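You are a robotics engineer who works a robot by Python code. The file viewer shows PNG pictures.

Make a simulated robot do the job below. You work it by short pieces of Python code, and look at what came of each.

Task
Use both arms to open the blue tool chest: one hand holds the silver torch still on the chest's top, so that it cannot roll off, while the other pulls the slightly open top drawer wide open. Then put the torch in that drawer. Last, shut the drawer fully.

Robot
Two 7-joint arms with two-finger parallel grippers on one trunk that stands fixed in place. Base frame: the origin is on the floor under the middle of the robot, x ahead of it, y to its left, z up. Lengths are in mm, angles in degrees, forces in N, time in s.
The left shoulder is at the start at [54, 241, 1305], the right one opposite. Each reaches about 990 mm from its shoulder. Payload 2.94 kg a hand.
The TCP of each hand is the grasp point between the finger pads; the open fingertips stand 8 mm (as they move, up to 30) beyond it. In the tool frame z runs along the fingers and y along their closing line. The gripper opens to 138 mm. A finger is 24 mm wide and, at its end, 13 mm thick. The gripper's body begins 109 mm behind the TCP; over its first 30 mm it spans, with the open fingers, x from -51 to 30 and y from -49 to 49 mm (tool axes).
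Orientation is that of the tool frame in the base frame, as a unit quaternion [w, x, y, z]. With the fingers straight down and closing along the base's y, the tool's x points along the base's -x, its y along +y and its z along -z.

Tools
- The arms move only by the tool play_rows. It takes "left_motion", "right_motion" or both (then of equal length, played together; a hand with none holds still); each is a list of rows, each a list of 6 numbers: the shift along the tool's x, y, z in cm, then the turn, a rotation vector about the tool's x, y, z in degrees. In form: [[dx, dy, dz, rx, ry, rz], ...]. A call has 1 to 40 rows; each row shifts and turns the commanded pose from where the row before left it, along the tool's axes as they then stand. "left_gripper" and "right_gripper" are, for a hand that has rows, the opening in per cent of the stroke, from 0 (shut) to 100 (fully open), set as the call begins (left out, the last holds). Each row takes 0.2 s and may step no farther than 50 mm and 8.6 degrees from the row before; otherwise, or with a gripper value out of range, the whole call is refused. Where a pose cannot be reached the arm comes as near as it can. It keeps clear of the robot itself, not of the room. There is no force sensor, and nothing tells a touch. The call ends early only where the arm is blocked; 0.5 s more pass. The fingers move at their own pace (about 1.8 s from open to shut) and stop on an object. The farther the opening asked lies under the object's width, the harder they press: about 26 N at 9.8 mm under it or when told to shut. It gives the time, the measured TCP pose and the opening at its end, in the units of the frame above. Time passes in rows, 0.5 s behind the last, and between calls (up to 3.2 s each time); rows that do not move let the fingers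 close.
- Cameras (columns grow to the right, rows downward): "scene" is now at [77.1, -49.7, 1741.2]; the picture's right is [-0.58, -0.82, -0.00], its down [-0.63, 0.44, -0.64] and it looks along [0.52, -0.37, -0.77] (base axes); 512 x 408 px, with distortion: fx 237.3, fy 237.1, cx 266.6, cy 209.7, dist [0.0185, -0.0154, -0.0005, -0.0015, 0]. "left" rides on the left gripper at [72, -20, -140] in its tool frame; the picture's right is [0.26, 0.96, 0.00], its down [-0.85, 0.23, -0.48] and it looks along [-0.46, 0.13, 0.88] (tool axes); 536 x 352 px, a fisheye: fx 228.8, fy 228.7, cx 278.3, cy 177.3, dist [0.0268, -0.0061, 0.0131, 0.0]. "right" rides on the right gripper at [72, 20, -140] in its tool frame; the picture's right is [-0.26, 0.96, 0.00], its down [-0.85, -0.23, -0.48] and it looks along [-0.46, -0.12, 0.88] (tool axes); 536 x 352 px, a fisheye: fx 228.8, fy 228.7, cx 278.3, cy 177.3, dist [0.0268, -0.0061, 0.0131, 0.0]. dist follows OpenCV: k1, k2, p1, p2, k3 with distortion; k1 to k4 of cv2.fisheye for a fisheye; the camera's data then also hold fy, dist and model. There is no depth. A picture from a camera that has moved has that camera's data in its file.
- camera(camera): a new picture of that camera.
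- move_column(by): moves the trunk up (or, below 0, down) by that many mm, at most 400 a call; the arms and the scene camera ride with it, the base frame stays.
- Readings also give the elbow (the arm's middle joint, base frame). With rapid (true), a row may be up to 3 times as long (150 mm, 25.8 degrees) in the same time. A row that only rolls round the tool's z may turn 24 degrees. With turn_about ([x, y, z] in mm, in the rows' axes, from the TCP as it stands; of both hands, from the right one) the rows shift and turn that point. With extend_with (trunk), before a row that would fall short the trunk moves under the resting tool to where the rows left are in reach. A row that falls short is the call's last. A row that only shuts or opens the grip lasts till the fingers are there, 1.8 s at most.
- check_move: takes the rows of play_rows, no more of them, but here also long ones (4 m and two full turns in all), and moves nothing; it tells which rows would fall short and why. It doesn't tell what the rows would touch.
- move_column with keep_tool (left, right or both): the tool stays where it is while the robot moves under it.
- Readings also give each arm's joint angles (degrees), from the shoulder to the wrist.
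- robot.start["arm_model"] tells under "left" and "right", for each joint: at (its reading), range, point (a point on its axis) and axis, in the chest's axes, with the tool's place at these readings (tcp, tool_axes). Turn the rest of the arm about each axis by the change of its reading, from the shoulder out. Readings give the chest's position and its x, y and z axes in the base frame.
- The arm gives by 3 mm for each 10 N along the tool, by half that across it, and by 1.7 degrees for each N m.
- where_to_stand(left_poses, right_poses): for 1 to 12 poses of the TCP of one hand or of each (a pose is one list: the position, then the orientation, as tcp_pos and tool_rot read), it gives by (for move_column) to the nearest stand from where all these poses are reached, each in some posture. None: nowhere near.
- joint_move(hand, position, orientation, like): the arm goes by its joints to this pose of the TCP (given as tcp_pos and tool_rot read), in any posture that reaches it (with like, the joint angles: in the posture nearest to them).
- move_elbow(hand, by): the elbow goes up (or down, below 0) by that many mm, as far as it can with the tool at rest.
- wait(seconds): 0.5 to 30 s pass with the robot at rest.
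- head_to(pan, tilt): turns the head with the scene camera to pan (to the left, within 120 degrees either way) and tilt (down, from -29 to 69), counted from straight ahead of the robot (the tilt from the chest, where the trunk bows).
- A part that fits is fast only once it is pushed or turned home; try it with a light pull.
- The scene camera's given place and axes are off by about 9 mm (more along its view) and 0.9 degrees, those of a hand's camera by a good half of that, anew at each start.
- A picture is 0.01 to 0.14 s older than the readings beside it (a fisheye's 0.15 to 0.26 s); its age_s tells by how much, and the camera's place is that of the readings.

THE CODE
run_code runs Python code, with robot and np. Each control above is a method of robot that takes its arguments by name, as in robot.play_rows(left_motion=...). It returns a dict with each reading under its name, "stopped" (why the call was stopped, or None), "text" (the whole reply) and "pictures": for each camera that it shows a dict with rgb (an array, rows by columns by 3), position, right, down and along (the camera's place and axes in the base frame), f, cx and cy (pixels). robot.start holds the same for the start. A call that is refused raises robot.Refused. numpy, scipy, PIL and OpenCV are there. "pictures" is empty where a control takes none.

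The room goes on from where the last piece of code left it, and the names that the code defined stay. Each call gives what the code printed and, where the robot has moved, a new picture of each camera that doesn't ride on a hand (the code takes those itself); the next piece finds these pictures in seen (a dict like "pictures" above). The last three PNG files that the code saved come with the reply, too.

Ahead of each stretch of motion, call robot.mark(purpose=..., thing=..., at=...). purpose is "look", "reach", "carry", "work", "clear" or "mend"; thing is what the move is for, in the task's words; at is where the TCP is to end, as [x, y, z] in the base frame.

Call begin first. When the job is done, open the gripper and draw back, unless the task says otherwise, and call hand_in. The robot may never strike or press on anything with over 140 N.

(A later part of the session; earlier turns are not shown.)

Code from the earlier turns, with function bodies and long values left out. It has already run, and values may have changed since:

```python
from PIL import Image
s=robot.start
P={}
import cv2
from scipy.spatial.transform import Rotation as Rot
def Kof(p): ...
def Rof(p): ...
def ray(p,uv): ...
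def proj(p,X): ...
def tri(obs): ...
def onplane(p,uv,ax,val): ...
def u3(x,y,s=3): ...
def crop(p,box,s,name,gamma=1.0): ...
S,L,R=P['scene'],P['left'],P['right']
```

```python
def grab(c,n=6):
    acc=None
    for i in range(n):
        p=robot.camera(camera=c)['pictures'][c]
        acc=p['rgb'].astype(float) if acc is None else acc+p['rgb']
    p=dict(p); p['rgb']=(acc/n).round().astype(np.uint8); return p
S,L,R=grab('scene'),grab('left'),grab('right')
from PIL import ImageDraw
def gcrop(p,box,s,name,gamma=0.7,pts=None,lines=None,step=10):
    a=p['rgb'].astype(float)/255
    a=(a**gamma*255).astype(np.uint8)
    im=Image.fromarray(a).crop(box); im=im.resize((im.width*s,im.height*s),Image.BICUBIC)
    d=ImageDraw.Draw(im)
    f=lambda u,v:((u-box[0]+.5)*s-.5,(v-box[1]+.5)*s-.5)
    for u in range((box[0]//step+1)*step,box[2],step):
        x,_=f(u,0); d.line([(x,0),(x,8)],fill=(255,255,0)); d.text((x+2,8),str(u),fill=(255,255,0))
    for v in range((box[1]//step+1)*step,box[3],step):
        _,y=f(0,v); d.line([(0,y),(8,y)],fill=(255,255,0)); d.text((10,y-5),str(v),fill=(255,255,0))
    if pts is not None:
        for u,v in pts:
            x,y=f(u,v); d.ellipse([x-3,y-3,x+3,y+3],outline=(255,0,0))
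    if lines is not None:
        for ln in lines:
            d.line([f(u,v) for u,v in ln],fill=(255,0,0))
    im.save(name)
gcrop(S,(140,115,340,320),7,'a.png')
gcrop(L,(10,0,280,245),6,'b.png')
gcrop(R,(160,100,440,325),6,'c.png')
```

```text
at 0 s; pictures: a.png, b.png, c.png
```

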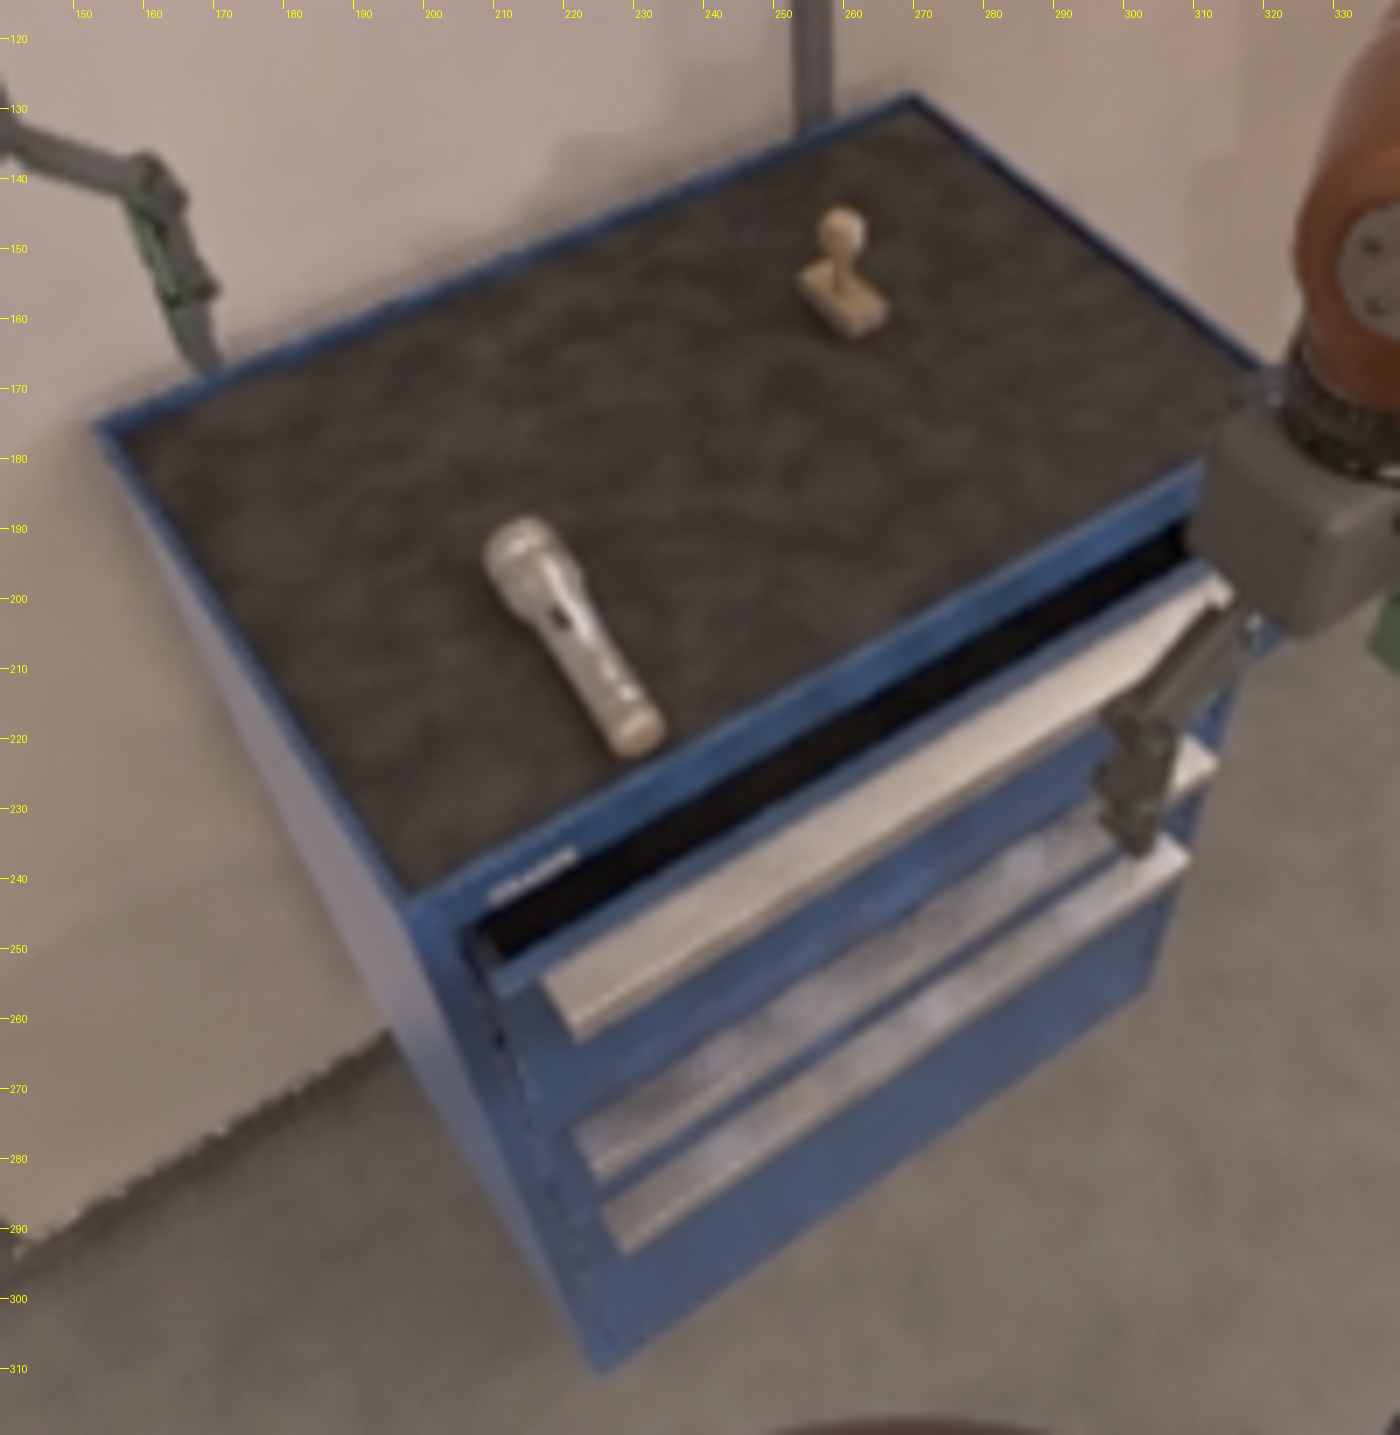

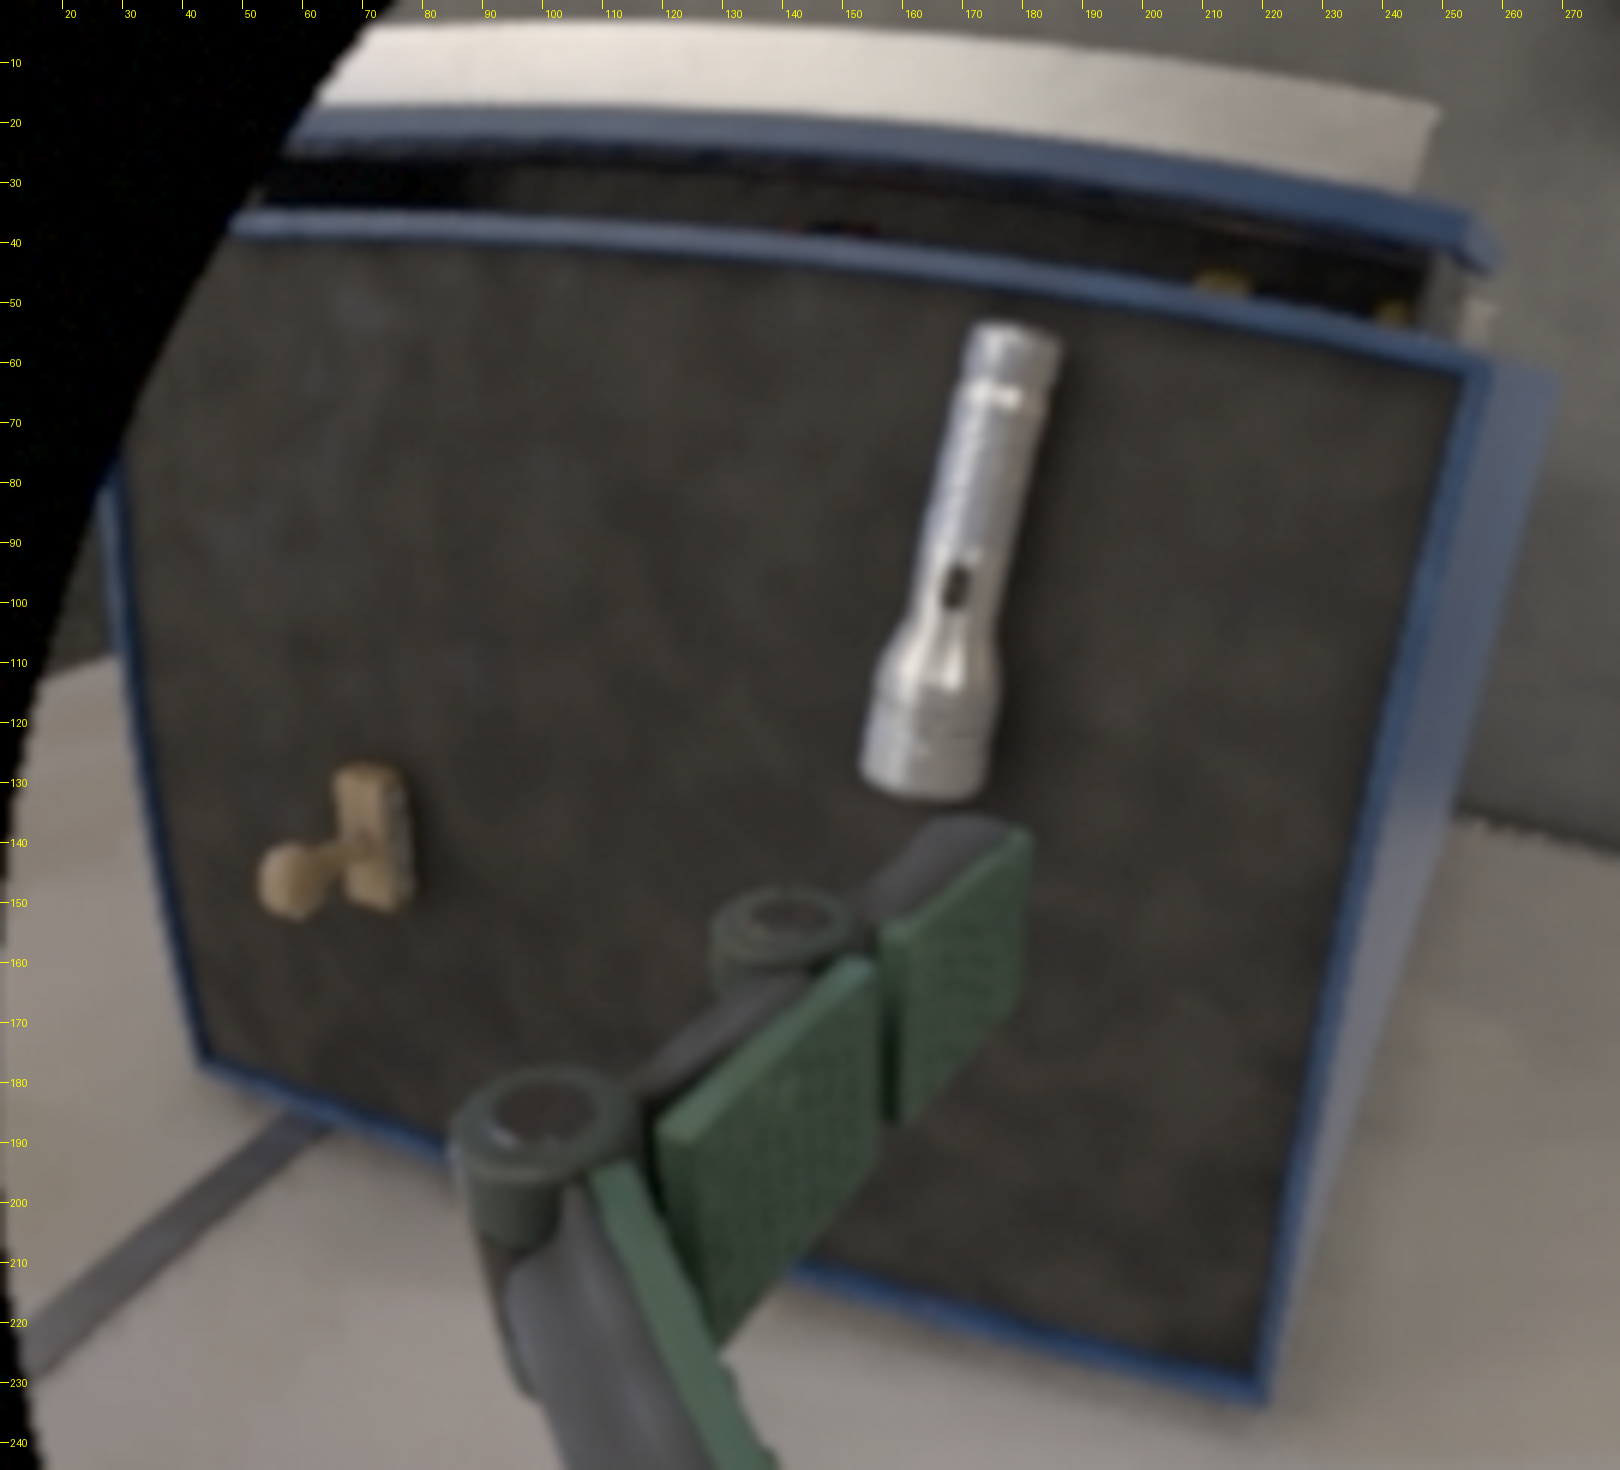

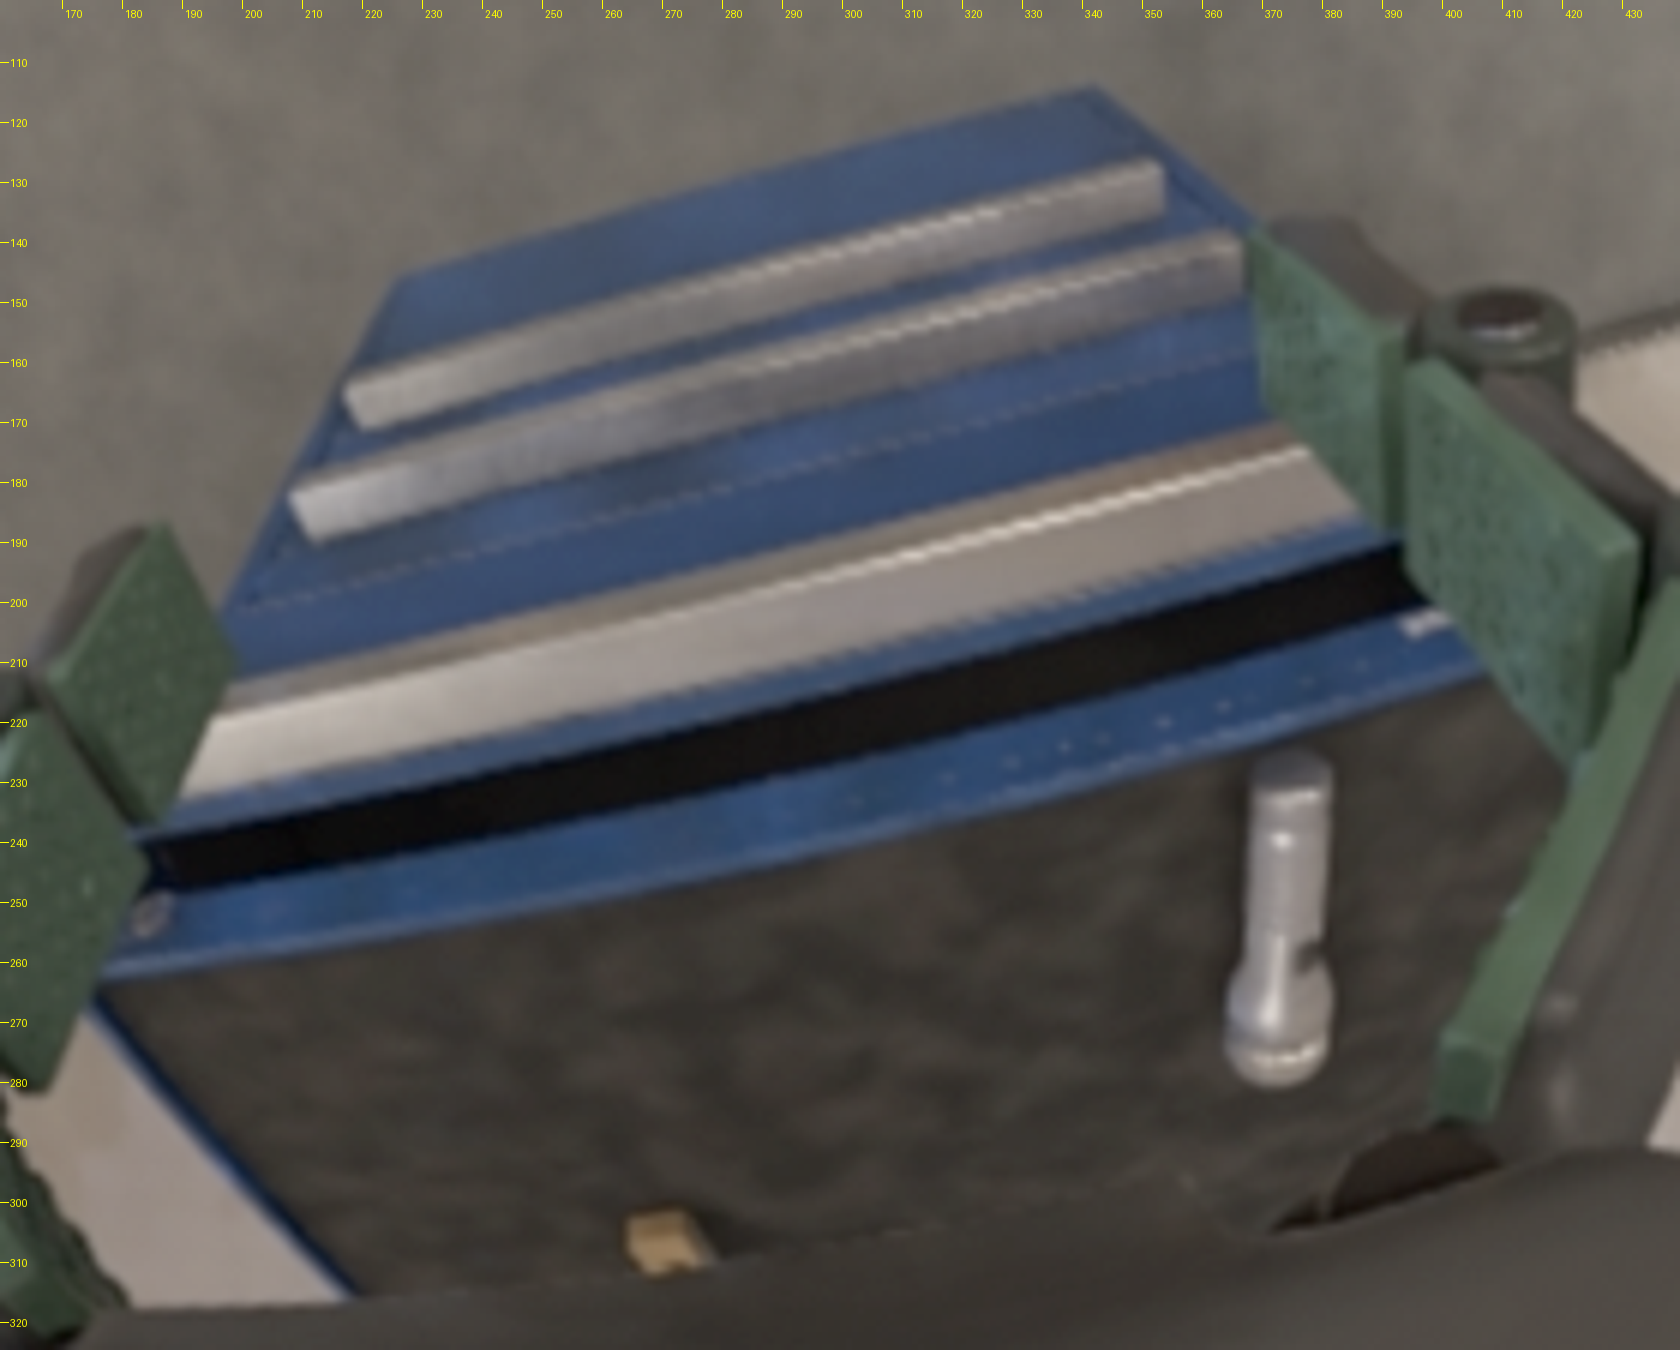

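```python
from scipy.optimize import least_squares
def cp(box,s): return lambda x,y:(box[0]+(x+.5)/s-.5,box[1]+(y+.5)/s-.5)
a_=cp((140,115),7); b_=cp((10,0),6); c_=cp((160,100),6)
def q2R(q): return Rot.from_quat([q[1],q[2],q[3],q[0]]).as_matrix()
par={ # name:(init,sigma)
'x0':(585,100),'y0':(-112,100),'psi':(0,10),'W':(620,200),'D':(430,200),'H':(990,200),'zb':(0,15),
'dh':(35,20),'hb':(45,30),'z1':(930,200),'z2':(560,300),'z3':(420,300),'lip':(18,10),'op':(45,30),'zd':(945,200),'t':(15,10),'db':(22,20),'rim':(8,5),
'px':(11,1.5),'py':(69,0.7),'pz':(8,2),
}
for c,(st,sr) in {'scene':(8,1.0),'left':(4,.5),'right':(4,.5)}.items():
    for i in range(3): par[f'{c}t{i}']=(0,st); par[f'{c}r{i}']=(0,sr)
def fix(p,c,v):
    q=dict(p); Rc=Rof(p)
    U,_,Vt=np.linalg.svd(Rc); Rc=U@Vt
    q['position']=np.array(p['position'])+Rc@np.array([v[f'{c}t{i}'] for i in range(3)])
    Rn=Rc@Rot.from_rotvec(np.radians([v[f'{c}r{i}'] for i in range(3)])).as_matrix()
    q['right'],q['down'],q['along']=Rn.T
    return q
def C(v,a,b,z):
    ps=np.radians(v['psi']); return np.array([v['x0']+a*np.cos(ps)-b*np.sin(ps),v['y0']+a*np.sin(ps)+b*np.cos(ps),z])
def FP(n,init):
    for i in range(3): par.setdefault(f'{n}{i}',(init[i],300))
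    return lambda v:np.array([v[f'{n}{i}'] for i in range(3)])
PO=[];LO=[]
def po(p,c,uv,f,sg=0.5,n=''): PO.append((p,c,uv,f,sg,n))
def lo(p,c,uvs,f,g,sg=0.5,n=''):
    for uv in uvs: LO.append((p,c,uv,f,g,sg,n))
FL=lambda v:C(v,0,0,v['H']); BL=lambda v:C(v,v['D'],0,v['H']); BR=lambda v:C(v,v['D'],-v['W'],v['H']); FR=lambda v:C(v,0,-v['W'],v['H'])
bFL=lambda v:C(v,0,0,v['zb']); bFR=lambda v:C(v,0,-v['W'],v['zb'])
po(S,'scene',a_(405,912),FL,.8,'FL');po(S,'scene',a_(91,425),BL,.5,'BL');po(S,'scene',a_(913,89),BR,.5,'BR')
po(S,'scene',a_(601,1380),bFL,.5,'bFL');po(S,'scene',a_(1148,992),bFR,.6,'bFR')
po(L,'left',b_(1493,352),FL,.6,'FL');po(L,'left',b_(1269,1410),BL,.5,'BL');po(L,'left',b_(197,1070),BR,.5,'BR');po(L,'left',b_(1561,370),bFL,.7,'bFL')
po(R,'right',c_(1097,84),bFL,.5,'bFL');po(R,'right',c_(397,277),bFR,.5,'bFR')
lo(L,'left',[b_(260,209),b_(600,217),b_(1000,256),b_(1300,307)],FL,FR,.5,'front rim')
lo(L,'left',[b_(100,520),b_(125,690),b_(160,900)],FR,BR,.6,'right rim')
lo(S,'scene',[a_(1260,362),a_(1100,232)],FR,BR,.6,'right rim')
lo(R,'right',[c_(80,1015),c_(200,1153),c_(330,1292)],FR,BR,.6,'right rim')
lo(R,'right',[c_(1240,207),c_(1170,143)],FL,bFL,.6,'FL edge')
lo(R,'right',[c_(225,598),c_(310,432)],FR,bFR,.6,'FR edge')
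rb=lambda b:(lambda v:C(v,v['rim'],b,v['H']))
lo(L,'left',[b_(260,237),b_(600,246),b_(1000,287),b_(1300,338)],rb(0),rb(-600),.5,'rim in')
lo(R,'right',[c_(130,979),c_(500,924),c_(900,835),c_(1400,697)],rb(0),rb(-600),.5,'rim in')
lo(S,'scene',[a_(450,878),a_(800,681),a_(1180,466)],rb(0),rb(-600),.5,'rim in')
def hp(k,side,front,low=False):
    def f(v):
        a=-(v['op'] if k==1 else 0)-(v['dh'] if front else 0)
        b=-v['hb'] if side=='L' else -v['W']+v['hb']
        return C(v,a,b,v[f'z{k}']-(v['lip'] if low else 0))
    return f
po(S,'scene',a_(541,980),hp(1,'L',0),.6,'h1Lb');po(S,'scene',a_(576,1025),hp(1,'L',1),.7,'h1Lf');po(S,'scene',a_(578,1044),hp(1,'L',1,1),.7,'h1Lfl')
po(S,'scene',a_(1237,594),hp(1,'R',1),.7,'h1Rf');po(S,'scene',a_(1212,570),hp(1,'R',0),.7,'h1Rb')
po(S,'scene',a_(570,1132),hp(2,'L',0),.7,'h2Lb');po(S,'scene',a_(601,1184),hp(2,'L',1,1),.7,'h2Lfl');po(S,'scene',a_(1220,763),hp(2,'R',1),.7,'h2Rf')
po(S,'scene',a_(599,1210),hp(3,'L',0),.7,'h3Lb');po(S,'scene',a_(626,1256),hp(3,'L',1,1),.7,'h3Lfl');po(S,'scene',a_(1192,858),hp(3,'R',1),.7,'h3Rf')
po(L,'left',b_(1441,106),hp(1,'L',1),.6,'h1Lf')
lo(L,'left',[b_(400,27),b_(700,24),b_(1000,42),b_(1300,81)],hp(1,'L',1),hp(1,'R',1),.5,'h1 front')
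lo(R,'right',[c_(230,719),c_(600,638),c_(910,555),c_(1290,452)],hp(1,'L',1),hp(1,'R',1),.6,'h1 front')
lo(R,'right',[c_(260,680),c_(600,604),c_(910,522),c_(1260,424)],hp(1,'L',1,1),hp(1,'R',1,1),.6,'h1 low')
po(R,'right',c_(1164,208),hp(3,'L',0),.6,'h3Lb');po(R,'right',c_(1162,168),hp(3,'L',1),.6,'h3Lf');po(R,'right',c_(364,433),hp(3,'R',0),.6,'h3Rb');po(R,'right',c_(341,392),hp(3,'R',1),.6,'h3Rf')
po(R,'right',c_(314,546),hp(2,'R',0),.6,'h2Rb');po(R,'right',c_(287,496),hp(2,'R',1),.6,'h2Rf');po(R,'right',c_(1243,244),hp(2,'L',1),.8,'h2Lf')
df=lambda b,back:(lambda v:C(v,-v['op']+(v['t'] if back else 0),b,v['zd']))
lo(L,'left',[b_(350,105),b_(700,107),b_(1000,133),b_(1300,178)],df(0,0),df(-600,0),.5,'panel f')
lo(L,'left',[b_(700,149),b_(1000,180),b_(1300,226)],df(0,1),df(-600,1),.8,'panel b')
lo(R,'right',[c_(200,823),c_(600,750),c_(1000,652),c_(1380,546)],df(0,1),df(-600,1),.5,'panel b')
lo(S,'scene',[a_(520,957),a_(850,762),a_(1170,572)],df(0,1),df(-600,1),.5,'panel b')
po(L,'left',b_(1470,210),lambda v:C(v,-v['op'],-v['db'],v['zd']),.7,'panelL')
po(S,'scene',a_(503,997),lambda v:C(v,-v['op'],-v['db'],v['zd']),.8,'panelL')
btn=FP('btn',(694,-267,1004)); 
po(S,'scene',a_(561,617),btn,.5,'btn');po(L,'left',b_(955,587),btn,.4,'btn');po(R,'right',c_(1309,956),btn,.6,'btn')
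knob=FP('knob',(824,-536,1086)); po(S,'scene',a_(843,231),knob,.4,'knob');po(L,'left',b_(293,881),knob,.4,'knob')
tail=FP('tail',(610,-269,990)); po(S,'scene',a_(640,735),tail,.5,'tail');po(R,'right',c_(1291,772),tail,.7,'tail');po(L,'left',b_(1016,338),tail,1,'tail')
def TP(pos,q,f): 
    Rm=q2R(q); return lambda v:np.array(pos)+Rm@np.array(f(v))
lp,lq,rp,rq=s['left_tcp_pos'],s['left_tool_rot'],s['right_tcp_pos'],s['right_tool_rot']
def solve(verbose=True):
    names=list(par); x0=np.array([par[n][0] for n in names],float); sg=np.array([par[n][1] for n in names],float)
    def res(x,lab=None):
        v=dict(zip(names,x)); r=list((x-x0)/sg); cache={}
        def F(p,c):
            if id(p) not in cache: cache[id(p)]=fix(p,c,v)
            return cache[id(p)]
        for p,c,uv,f,s_,n in PO:
            e=(proj(F(p,c),f(v))[0]-uv); r+=list(e/s_)
            if lab is not None: lab.append((c,n,e.round(1)))
        for p,c,uv,f,g,s_,n in LO:
            o,d=ray(F(p,c),uv); nn=np.cross(f(v)-o,g(v)-o); nn/=np.linalg.norm(nn); e=nn@d*p['f']; r.append(e/s_)
            if lab is not None: lab.append((c,n,round(e,1)))
        return np.array(r)
    so=least_squares(res,x0,x_scale=sg,loss='soft_l1',f_scale=2)
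    lab=[];res(so.x,lab); cov=np.linalg.inv(so.jac.T@so.jac)
    v=dict(zip(names,so.x))
    print('cost',so.cost)
    print({n:(round(float(v[n]),1),round(float(np.sqrt(cov[i,i])),1)) for i,n in enumerate(names)})
    if verbose: print([(c,n,np.round(e,1).tolist()) for c,n,e in lab if np.abs(e).max()>0.8])
    return v
V=solve()
for p,c,pos,q in[(L,'left',lp,lq),(R,'right',rp,rq)]:
    pts=[TP(pos,q,lambda v:(sx*11,sy*69,z))(V) for sx in(1,-1) for sy in(1,-1) for z in (8,-18)]
    gcrop(fix(p,c,V),(130,115,420,245),5,f'{c}.png',pts=proj(fix(p,c,V),pts))
pts=[TP(pos,q,lambda v:(sx*11,sy*69,8))(V) for sx in(1,-1) for sy in(1,-1) for pos,q in[(lp,lq),(rp,rq)]]
gcrop(S,(80,120,380,260),5,'a.png',pts=proj(fix(S,'scene',V),pts))
```

```text
cost 138.6310385099444
{'x0': (583.2, 4.0), 'y0': (-112.5, 3.9), 'psi': (0.1, 0.4), 'W': (694.2, 7.9), 'D': (472.5, 5.7), 'H': (955.0, 6.0), 'zb': (81.9, 16.4), 'dh': (35.1, 0.8), 'hb': (48.9, 1.2), 'z1': (908.0, 6.5), 'z2': (604.5, 10.0), 'z3': (447.9, 11.8), 'lip': (21.7, 1.9), 'op': (47.6, 1.0), 'zd': (909.8, 6.5), 't': (17.7, 1.3), 'db': (26.6, 1.7), 'rim': (10.4, 0.8), 'px': (11.0, 1.5), 'py': (69.0, 0.7), 'pz': (8.0, 2.0), 'scenet0': (2.7, 4.7), 'scener0': (-1.2, 0.2), 'scenet1': (-0.4, 4.0), 'scener1': (1.3, 0.3), 'scenet2': (-6.8, 6.2), 'scener2': (0.3, 0.3), 'leftt0': (4.2, 3.7), 'leftr0': (-0.2, 0.2), 'leftt1': (2.2, 3.7), 'leftr1': (0.5, 0.2), 'leftt2': (-0.1, 3.3), 'leftr2': (-0.2, 0.3), 'rightt0': (-4.3, 4.1), 'rightr0': (0.2, 0.2), 'rightt1': (-0.8, 3.3), 'rightr1': (0.2, 0.2), 'rightt2': (5.3, 3.5), 'rightr2': (1.2, 0.3), 'btn0': (697.4, 4.8), 'btn1': (-276.6, 4.1), 'btn2': (981.7, 6.0), 'knob0': (869.2, 7.6), 'knob1': (-604.4, 8.0), 'knob2': (1011.7, 6.8), 'tail0': (610.1, 4.5), 'tail1': (-276.3, 3.9), 'tail2': (960.4, 6.3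)}
[('scene', 'FL', [-0.2, 1.1]), ('left', 'FL', [0.9, -0.2]), ('left', 'bFL', [0.9, -0.4]), ('scene', 'h1Rf', [14.5, -5.7]), ('scene', 'h1Rb', [12.9, -6.6]), ('left', 'h1Lf', [-0.9, 0.5]), ('right', 'h3Lb', [0.6, 1.0]), ('right', 'h1 front', -1.2), ('right', 'panel b', 1.2)]
at 0 s; pictures: left.png, right.png, a.png
```

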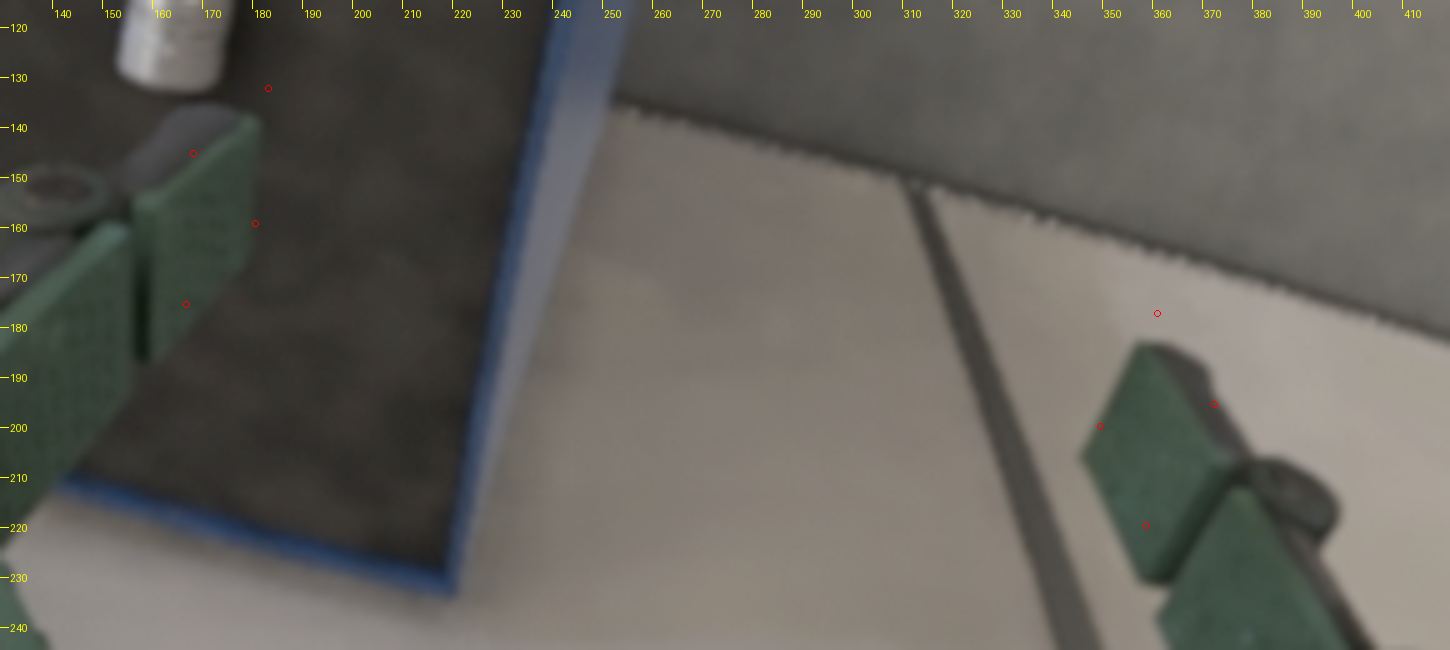

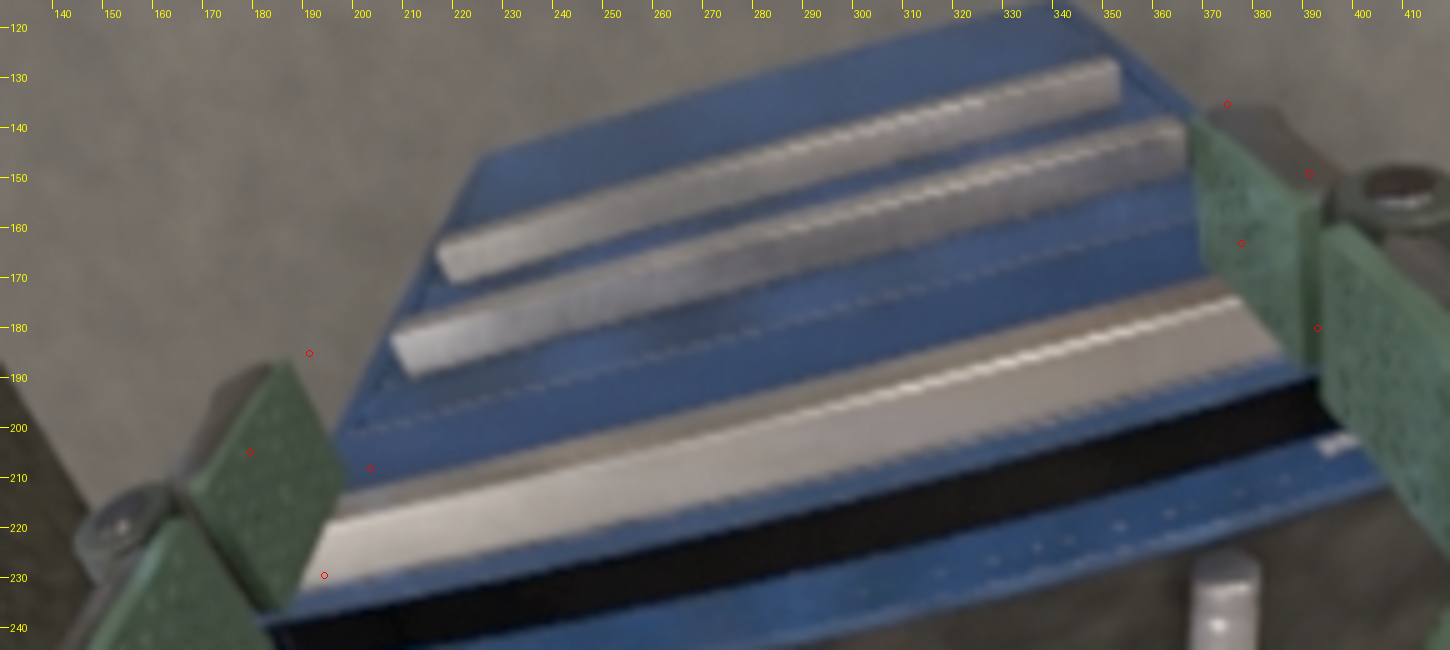

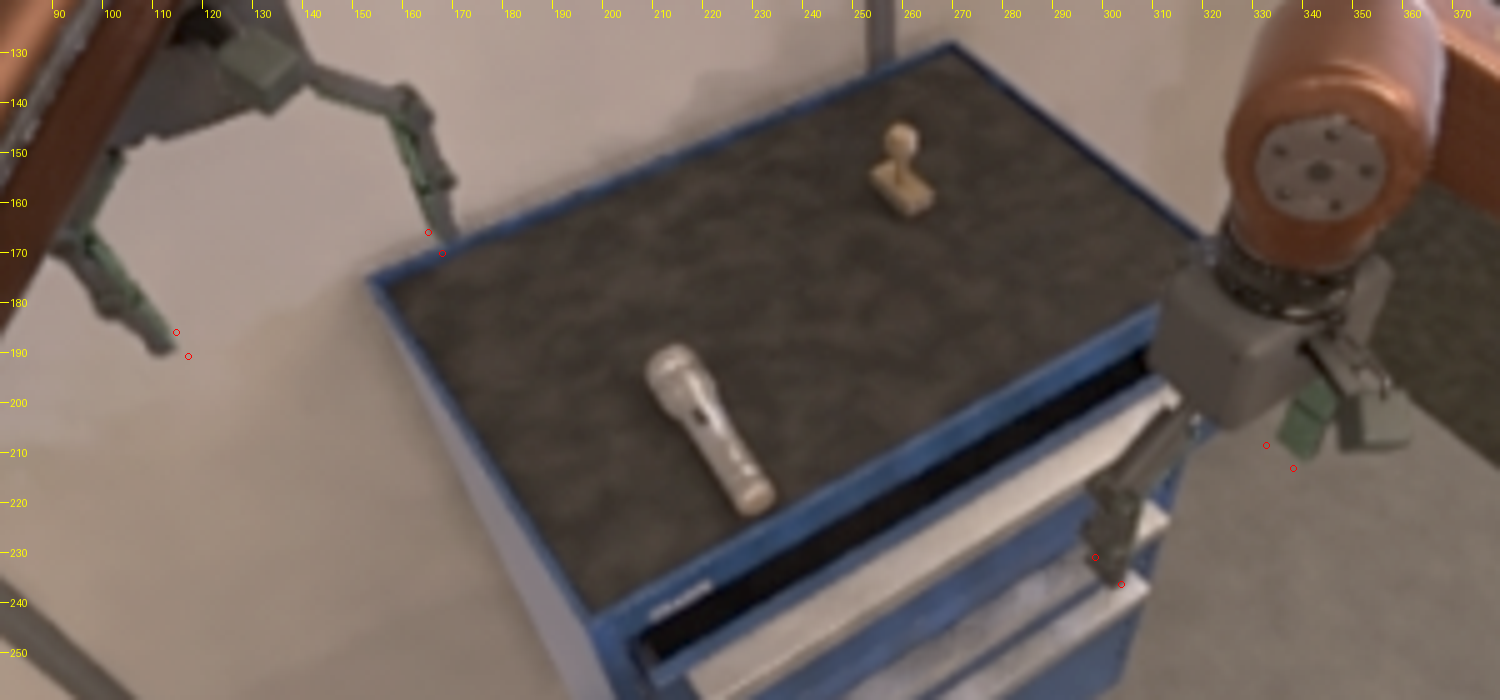

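```python
PO[:]=[o for o in PO if o[5] not in('h1Rf','h1Rb')]
par['zb']=(80,100); par['py']=(69,1.5); par['pz']=(8,1.5); par['pb']=(-28,6); par['pyb']=(69,2)
d_=cp((130,115),5); e_=cp((80,120),5)
def pad(pos,q,sx,sy,tip): return TP(pos,q,lambda v:(sx*v['px'],sy*(v['py'] if tip else v['pyb']),v['pz'] if tip else v['pb']))
for (sx,sy,tip),uv in {(1,-1,1):(261,119),(-1,-1,1):(249,265),(1,-1,0):(156,210),(-1,-1,0):(151,362),(1,1,1):(1137,342),(-1,1,1):(1079,456),(1,1,0):(1215,467),(-1,1,0):(1149,587)}.items():
    po(L,'left',d_(*uv),pad(lp,lq,sx,sy,tip),.8 if tip else 1.3,f'pad{sx,sy,tip}')
for (sx,sy,tip),uv in {(1,-1,1):(289,361),(-1,-1,1):(349,476),(1,-1,0):(210,487),(-1,-1,0):(274,610),(1,1,1):(1187,115),(-1,1,1):(1200,265),(1,1,0):(1298,210),(-1,1,0):(1300,368)}.items():
    po(R,'right',d_(*uv),pad(rp,rq,sx,sy,tip),.8 if tip else 1.3,f'pad{sx,sy,tip}')
po(S,'scene',e_(1277,438),pad(rp,rq,-1,-1,1),.7,'spad');po(S,'scene',e_(1304,462),pad(rp,rq,1,-1,1),.7,'spad')
po(S,'scene',e_(177,348),pad(lp,lq,1,1,1),1,'spadL')
V=solve()
```

```text
cost 33.876453471288265
{'x0': (576.0, 1.7), 'y0': (-112.2, 1.1), 'psi': (0.2, 0.1), 'W': (681.9, 3.2), 'D': (462.7, 2.7), 'H': (962.9, 3.0), 'zb': (109.1, 8.6), 'dh': (34.4, 0.7), 'hb': (46.6, 1.0), 'z1': (919.2, 3.2), 'z2': (617.8, 5.1), 'z3': (463.9, 6.0), 'lip': (22.4, 1.8), 'op': (47.6, 0.8), 'zd': (919.2, 3.3), 't': (17.7, 1.3), 'db': (25.3, 1.6), 'rim': (10.1, 0.8), 'px': (11.4, 0.2), 'py': (68.4, 0.8), 'pz': (7.4, 1.4), 'scenet0': (-0.1, 2.8), 'scener0': (-1.2, 0.1), 'scenet1': (4.2, 2.4), 'scener1': (1.3, 0.2), 'scenet2': (3.7, 2.7), 'scener2': (0.4, 0.1), 'leftt0': (6.4, 0.5), 'leftr0': (0.1, 0.2), 'leftt1': (-1.6, 0.9), 'leftr1': (0.6, 0.1), 'leftt2': (-2.4, 2.1), 'leftr2': (-0.2, 0.1), 'rightt0': (0.5, 0.5), 'rightr0': (0.1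, 0.1), 'rightt1': (-2.4, 0.8), 'rightr1': (0.2, 0.1), 'rightt2': (2.2, 2.0), 'rightr2': (1.1, 0.1), 'btn0': (688.4, 2.0), 'btn1': (-272.4, 1.2), 'btn2': (989.5, 3.2), 'knob0': (856.7, 4.1), 'knob1': (-593.2, 4.8), 'knob2': (1019.0, 4.8), 'tail0': (602.6, 2.4), 'tail1': (-272.0, 1.4), 'tail2': (968.2, 3.6), 'pb': (-24.8, 1.5), 'pyb': (70.1, 0.9)}
[('scene', 'FL', [0.0, 1.0]), ('right', 'h3Lb', [0.7, 0.9]), ('left', 'pad(-1, -1, 1)', [0.1, -1.0]), ('left', 'pad(-1, 1, 0)', [-1.1, 0.2]), ('right', 'pad(1, -1, 0)', [-1.7, 0.1]), ('right', 'pad(-1, -1, 0)', [1.6, 0.7]), ('right', 'pad(-1, 1, 1)', [0.4, -1.0]), ('scene', 'spadL', [0.9, -0.1]), ('right', 'h1 front', -0.9), ('right', 'panel b', 1.1)]
at 0 s; pictures: none, as the robot has not moved
```

```python
Sf,Lf,Rf=fix(S,'scene',V),fix(L,'left',V),fix(R,'right',V)
def intool(p,pos,q):
    Rm=q2R(q); t=dict(p); t['position']=Rm.T@(p['position']-np.array(pos))
    for k in('right','down','along'): t[k]=Rm.T@p[k]
    return t
Lt=intool(Lf,lp,lq); Rt=intool(Rf,rp,rq)
print(Lt['position'],Rt['position'])
for n,uv in {'k2':b_(545,1110),'k1':b_(787,917),'k2out':b_(450,1130),'k1out':b_(712,930),'tipout':b_(930,820),'mid pad tip':b_(875,965),'mid pad base':b_(690,1140),'prox pad a':b_(630,1165),'base':u3(455,845),'prox pad b':u3(447,795)}.items():
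    print(n,onplane(Lt,uv,0,13))
# torch silhouette
for n,a,b in [('tailcap',(968,345),(1063,352)),('barrel',(940,440),(1036,452)),('barrel2',(912,590),(1003,600)),('head',(874,690),(999,700)),('head end',(861,768),(986,785))]:
    o,d1=ray(Lf,b_(*a));_,d2=ray(Lf,b_(*b)); d=(d1+d2)/2; X=o+d*(971-o[2])/d[2]
    print(n,X.round(1),np.linalg.norm(X-o)*np.arccos(d1@d2))
for n,a,b in [('tailcap',(1250,790),(1332,790)),('barrel',(1246,880),(1328,880)),('head',(1227,1010),(1333,1005)),('head end',(1225,1045),(1329,1045))]:
    o,d1=ray(Rf,c_(*a));_,d2=ray(Rf,c_(*b)); d=(d1+d2)/2; X=o+d*(971-o[2])/d[2]
    print(n,X.round(1),np.linalg.norm(X-o)*np.arccos(d1@d2))
print('head ctr',tri([(Lf,b_(924,776)),(Rf,c_(1277,1045)),(Sf,a_(523,553))]))
print('dash',[onplane(Rf,c_(*u),0,542) for u in[(400,573),(900,452)]],[onplane(Rf,c_(*u),0,528) for u in[(400,573),(900,452)]])
print('stamp base',tri([(Lf,b_(345,770)),(Rf,c_(628,1220))]))
for u in [(1222,285),(1392,312),(835,230)]: print([onplane(Lf,b_(*u),2,z) for z in (790,830,870)])
def R2q(Rm):
    q=Rot.from_matrix(Rm).as_quat(); return [float(q[3]),float(q[0]),float(q[1]),float(q[2])]
def frame(z,y):
    z=np.array(z,float);z/=np.linalg.norm(z);y=np.array(y,float);y-=z*(y@z);y/=np.linalg.norm(y);return np.array([np.cross(y,z),y,z]).T
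def pose(p,Rm): return [float(x) for x in p]+R2q(Rm)
sn=lambda d:np.sin(np.radians(d)); cs=lambda d:np.cos(np.radians(d))
for t in (0,15,25,30,35,40,45):
    r=robot.where_to_stand(left_poses=[pose((670,-272,985),frame((sn(t),0,-cs(t)),(0,1,0)))])
    print(t,r['text'])
```

```text
[  77.73917508  -15.43236834 -142.5872653 ] [  74.23609192   20.88432793 -137.11184692]
k2 [ 13.  -83.  -67.8]
k1 [ 13.  -81.9 -28.9]
k2out [ 13.  -88.5 -73.5]
k1out [ 13.  -87.2 -35. ]
tipout [ 13.  -80.1   1.9]
mid pad tip [ 13.  -69.2 -33.6]
mid pad base [ 13.  -69.8 -65.9]
prox pad a [ 13.  -72.4 -70.8]
base [  13.   -37.7 -105.7]
prox pad b [ 13.  -41.  -99.9]
tailcap [ 606.6 -271.8  971. ] 32.65765950364219
barrel [ 641.4 -275.8  971. ] 33.95335085245542
barrel2 [ 695.7 -279.4  971. ] 33.26998540965603
head [ 734.  -283.4  971. ] 46.862752617131896
head end [ 766.4 -285.7  971. ] 48.40977804053943
tailcap [ 607.6 -272.7  971. ] 31.446903442084764
barrel [ 658.1 -275.2  971. ] 33.346247915140076
head [ 743.1 -278.8  971. ] 47.4159439906264
head end [ 771.8 -280.2  971. ] 48.02959948733267
head ctr (array([ 762.2, -282.9,  976.1]), [1.8, 1.3, 2.7])
dash [array([ 542. , -643. ,  750.3]), array([ 542. , -384.3,  757.5])] [array([ 528. , -631.9,  776.1]), array([ 528. , -384.7,  783. ])]
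stamp base (array([ 825. , -607.6,  961.2]), [3.6, 3.6])
[array([ 572.4, -255. ,  790. ]), array([ 572.8, -243.9,  830. ]), array([ 573.1, -232.7,  870. ])]
[array([ 569.1, -175.6,  790. ]), array([ 569.6, -169.3,  830. ]), array([ 570.2, -163.1,  870. ])]
[array([ 572.4, -457.6,  790. ]), array([ 572.8, -433.8,  830. ]), array([ 573.1, -410. ,  870. ])]
0 by: None
15 by: None
25 by: -200.0
30 by: -200.0
35 by: -200.0
40 by: -200.0
45 by: -200.0
at 0 s; pictures: scene
```

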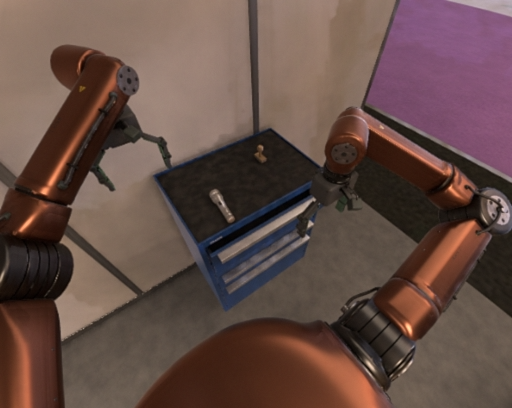

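```python
AM=s['arm_model']
def fk(h,q,ch):
    m=AM[h]; Rm=np.eye(3); t=np.zeros(3); pts=[]
    for i in range(7):
        p=np.array(m['point'][i]); a=np.array(m['axis'][i]); a=a/np.linalg.norm(a)
        pts.append(Rm@p+t)
        Ri=Rot.from_rotvec(a*np.radians(q[i]-m['at'][i])).as_matrix()
        t=t+Rm@(p-Ri@p); Rm=Rm@Ri
    cpos,cR=ch
    T=cR@(Rm@np.array(m['tcp'])+t)+cpos; RT=cR@Rm@np.array(m['tool_axes']).T
    return T,RT,np.array(pts)@cR.T+cpos
def chest(r): return np.array(r['chest position']),np.array(r['chest axes']).T
CH0=chest(s)
print(fk('left',s['left_joint angles'],CH0)[0],fk('right',s['right_joint angles'],CH0)[0])
def ik(h,p,Rm,q0,ch,w=0.01,margin=2):
    rg=np.array(AM[h]['range']); lo_,hi_=rg[:,0]+margin,rg[:,1]-margin
    q0=np.clip(np.array(q0,float),lo_+.01,hi_-.01)
    def f(q):
        T,RT,_=fk(h,q,ch); return np.r_[T-p,Rot.from_matrix(RT@Rm.T).as_rotvec()*300,w*(q-q0)]
    so=least_squares(f,q0,bounds=(lo_,hi_)); return so.x,np.linalg.norm(so.fun[:6])
def yawR(d): return Rot.from_euler('z',d,degrees=True).as_matrix()
for dz in (0,-100,-200):
    ch=(CH0[0]+[0,0,dz],CH0[1])
    for t in (15,25,30,35,40,45):
        q,e=ik('left',np.array([672,-277,985.]),yawR(-4.3)@frame((sn(t),0,-cs(t)),(0,1,0)),s['left_joint angles'],ch)
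        print(dz,t,q.round(),round(e,1))
def rows_to(p0,R0,p1,R1):
    return list(R0.T@(np.array(p1)-p0)/10)+list(np.degrees(Rot.from_matrix(R0.T@R1).as_rotvec()))
for t in (25,35,45):
    r=robot.check_move(left_motion=[rows_to(np.array(lp),q2R(lq),[672,-277,985.],yawR(-4.3)@frame((sn(t),0,-cs(t)),(0,1,0)))])
    print(t,r['text'])
```

```text
[ 654.39269169  -59.24255697 1289.97289981] [ 299.81576492 -411.4317045  1195.76240875]
0 15 [100. -20. -87.  21.  90. -70.  57.] 17.2
0 25 [ 92. -16. -75.  35.  61. -72.  69.] 0.0
0 30 [ 89. -12. -77.  45.  53. -73.  76.] 0.0
0 35 [ 87. -10. -79.  51.  47. -73.  82.] 0.0
0 40 [ 85.  -9. -81.  55.  40. -73.  87.] 0.0
0 45 [ 84.  -8. -83.  58.  34. -74.  91.] 0.0
-100 15 [108. -17. -79.  21.  90. -78.  55.] 14.9
-100 25 [100. -12. -69.  40.  64. -81.  68.] 0.0
-100 30 [ 97.  -9. -70.  50.  57. -81.  74.] 0.0
-100 35 [ 95.  -7. -72.  56.  51. -81.  79.] 0.0
-100 40 [ 93.  -5. -74.  61.  45. -81.  84.] 0.0
-100 45 [ 91.  -5. -76.  64.  40. -81.  88.] 0.0
-200 15 [116. -14. -73.  21.  90. -85.  54.] 22.5
-200 25 [111. -12. -64.  32.  70. -85.  62.] 0.0
-200 30 [106.  -7. -65.  46.  63. -86.  70.] 0.0
-200 35 [104.  -5. -67.  54.  57. -86.  75.] 0.0
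-200 40 [102.  -3. -68.  60.  52. -86.  80.] 0.0
-200 45 [100.  -2. -70.  65.  46. -86.  83.] 0.0
25 every row is in reach
35 every row is in reach
45 every row is in reach
at 0 s; pictures: scene
```

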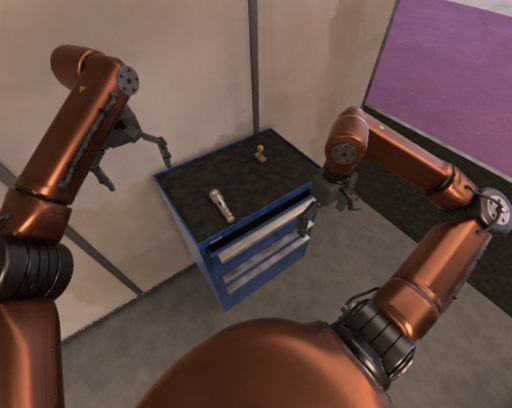

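```python
from scipy.spatial.transform import Slerp
def interp(p0,R0,p1,R1,n):
    sl=Slerp([0,1],Rot.from_matrix([R0,R1])); return [(np.array(p0)+(np.array(p1)-p0)*u,sl(u).as_matrix()) for u in np.linspace(0,1,n+1)[1:]]
def mkrows(p0,R0,poses):
    rows=[];p,Rm=np.array(p0,float),R0
    for p1,R1 in poses:
        rows.append([float(x) for x in rows_to(p,Rm,p1,R1)]); p,Rm=np.array(p1,float),R1
    return rows
for up in (1,-1):
  for yaw in (0,20,35):
    for yy in (-460,-560):
        Rg=frame((cs(yaw),sn(yaw),0),(0,0,up))
        g=np.array([492,yy,908.]); pre=g-70*Rg[:,2]
        way=[(pre,Rg),(g,Rg),(g-[150,0,0],Rg),(g-[250,0,0],Rg),(g-[350,0,0],Rg)]
        r=robot.check_move(right_motion=mkrows(rp,q2R(rq),way))
        print(up,yaw,yy,r['text'])
        q=s['right_joint angles'];p,Rm=np.array(rp),q2R(rq);out=[]
        for p1,R1 in way:
            for pp,RR in interp(p,Rm,p1,R1,5): q,e=ik('right',pp,RR,q,CH0,w=0.05,margin=8)
            p,Rm=p1,R1; out.append((q.round().astype(int).tolist(),round(e),fk('right',q,CH0)[2][3].round().tolist()))
        print('   ',out[1],out[3],out[4])
```

```text
1 0 -460 right hand would fall short: row 1, 2, 3, 4, 5 (row 1: joint 7 at its end (1 is at the shoulder); short by 45.0 mm and 18.0 degrees; another posture of the arm reaches the last pose; with extend_with the robot looks for a place from which the rows are in reach)
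    ([-18, 8, 23, 105, -90, 24, -164], 41, [-75.0, -311.0, 923.0]) ([-25, -15, 63, 117, -84, 73, -164], 87, [-118.0, -170.0, 941.0]) ([-6, -15, 103, 110, -83, 107, -164], 92, [-25.0, -180.0, 913.0])
1 0 -560 right hand would fall short: row 1, 2, 3, 4, 5 (row 1: joint 7 at its end (1 is at the shoulder); short by 61.0 mm and 21.0 degrees; another posture of the arm reaches the last pose; with extend_with the robot looks for a place from which the rows are in reach)
    ([-10, 9, 40, 95, -90, 41, -164], 49, [-23.0, -326.0, 915.0]) ([-5, -8, 89, 105, -90, 90, -164], 73, [-14.0, -223.0, 906.0]) ([-3, -6, 107, 102, -87, 107, -164], 78, [-9.0, -235.0, 905.0])
1 20 -460 right hand would fall short: row 1, 2, 3, 4, 5 (row 1: joint 7 at its end (1 is at the shoulder); short by 64.0 mm and 22.0 degrees; another posture of the arm reaches the last pose; with extend_with the robot looks for a place from which the rows are in reach)
    ([-8, 8, 40, 97, -90, 60, -164], 61, [-10.0, -317.0, 911.0]) ([-6, -10, 85, 107, -87, 107, -164], 79, [-14.0, -215.0, 906.0]) ([-17, -10, 85, 107, -76, 107, -164], 93, [-88.0, -207.0, 923.0])
1 20 -560 right hand would fall short: row 1, 2, 3, 4, 5 (row 1: joint 7 at its end (1 is at the shoulder); short by 101.0 mm and 31.0 degrees; another posture of the arm reaches the last pose; with extend_with the robot looks for a place from which the rows are in reach)
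    ([-1, 14, 52, 86, -90, 70, -164], 73, [32.0, -360.0, 920.0]) ([-4, 3, 88, 94, -87, 107, -164], 80, [-7.0, -296.0, 907.0]) ([-15, 2, 87, 94, -77, 107, -164], 93, [-81.0, -286.0, 921.0])
1 35 -460 right hand would fall short: row 1, 2, 3, 4, 5 (row 1: joint 7 at its end (1 is at the shoulder); short by 89.0 mm and 28.0 degrees; another posture of the arm reaches the last pose; with extend_with the robot looks for a place from which the rows are in reach)
    ([0, 11, 48, 89, -90, 81, -164], 75, [42.0, -341.0, 914.0]) ([-12, -1, 71, 101, -80, 107, -164], 85, [-54.0, -271.0, 913.0]) ([-24, -2, 71, 103, -71, 107, -164], 106, [-127.0, -259.0, 936.0])
1 35 -560 right hand would fall short: row 1, 2, 3, 4, 5 (row 1: joint 7 at its end (1 is at the shoulder); short by 143.0 mm and 40.0 degrees; another posture of the arm reaches the last pose; with extend_with the robot looks for a place from which the rows are in reach)
    ([5, 19, 56, 77, -90, 87, -164], 93, [70.0, -392.0, 933.0]) ([-11, 10, 74, 88, -79, 107, -164], 95, [-46.0, -344.0, 923.0]) ([-22, 9, 74, 90, -70, 107, -164], 114, [-117.0, -330.0, 941.0])
-1 0 -460 right hand would fall short: row 1, 2, 3, 4, 5 (row 1: joint 4 at its end (1 is at the shoulder); short by 200.0 mm and 76.0 degrees; another posture of the arm reaches the last pose; with extend_with the robot looks for a place from which the rows are in reach)
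    ([-58, 121, 37, 125, -156, 38, -164], 234, [121.0, -578.0, 1424.0]) ([-58, 108, 29, 136, -156, 45, -164], 308, [49.0, -606.0, 1386.0]) ([-58, 106, 22, 136, -156, 44, -164], 361, [36.0, -609.0, 1377.0])
-1 0 -560 right hand would fall short: row 1, 2, 3, 4, 5 (row 1: joint 1, 4 at its end (1 is at the shoulder); short by 184.0 mm and 64.0 degrees; another posture of the arm reaches the last pose; with extend_with the robot looks for a place from which the rows are in reach)
    ([-40, 113, 13, 113, -156, 20, -164], 237, [76.0, -596.0, 1407.0]) ([56, 139, -93, 136, -156, 11, -164], 304, [-84.0, -537.0, 1481.0]) ([51, 139, -95, 136, -156, 10, -164], 340, [-79.0, -534.0, 1488.0])
-1 20 -460 right hand would fall short: row 1, 2, 3, 4, 5 (row 1: joint 1, 4 at its end (1 is at the shoulder); short by 193.0 mm and 79.0 degrees; another posture of the arm reaches the last pose; with extend_with the robot looks for a place from which the rows are in reach)
    ([-52, 120, 27, 115, -156, 9, -164], 259, [112.0, -581.0, 1425.0]) ([39, 133, -73, 136, -156, -3, -164], 331, [-24.0, -548.0, 1494.0]) ([44, 139, -87, 136, -156, -12, -164], 370, [-63.0, -529.0, 1504.0])
-1 20 -560 right hand would fall short: row 1, 2, 3, 4, 5 (row 1: joint 1, 7 at its end (1 is at the shoulder); short by 244.0 mm and 91.0 degrees; another posture of the arm reaches the last pose; with extend_with the robot looks for a place from which the rows are in reach)
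    ([-58, 115, 25, 95, -156, -15, -164], 261, [86.0, -595.0, 1404.0]) ([-58, 85, 15, 76, -156, -68, -164], 322, [-85.0, -607.0, 1301.0]) ([-33, 66, -3, 35, -156, -107, -164], 323, [-92.0, -581.0, 1151.0])
-1 35 -460 right hand would fall short: row 1, 2, 3, 4, 5 (row 1: joint 1, 7 at its end (1 is at the shoulder); short by 232.0 mm and 100.0 degrees; another posture of the arm reaches the last pose; with extend_with the robot looks for a place from which the rows are in reach)
    ([-58, 120, 29, 101, -156, -19, -164], 278, [117.0, -581.0, 1419.0]) ([-58, 91, 16, 89, -156, -65, -164], 349, [-53.0, -613.0, 1323.0]) ([-40, 65, 2, 56, -156, -107, -164], 362, [-121.0, -576.0, 1169.0])
-1 35 -560 right hand would fall short: row 1, 2, 3, 4, 5 (row 1: joint 7 at its end (1 is at the shoulder); short by 289.0 mm and 111.0 degrees; another posture of the arm reaches the last pose; with extend_with the robot looks for a place from which the rows are in reach)
    ([39, 64, -72, 10, -156, -98, -164], 238, [225.0, -551.0, 1153.0]) ([-7, 72, -27, 30, -156, -107, -164], 300, [23.0, -601.0, 1149.0]) ([-36, 68, -1, 44, -156, -107, -164], 315, [-95.0, -587.0, 1172.0])
at 0 s; pictures: scene
```

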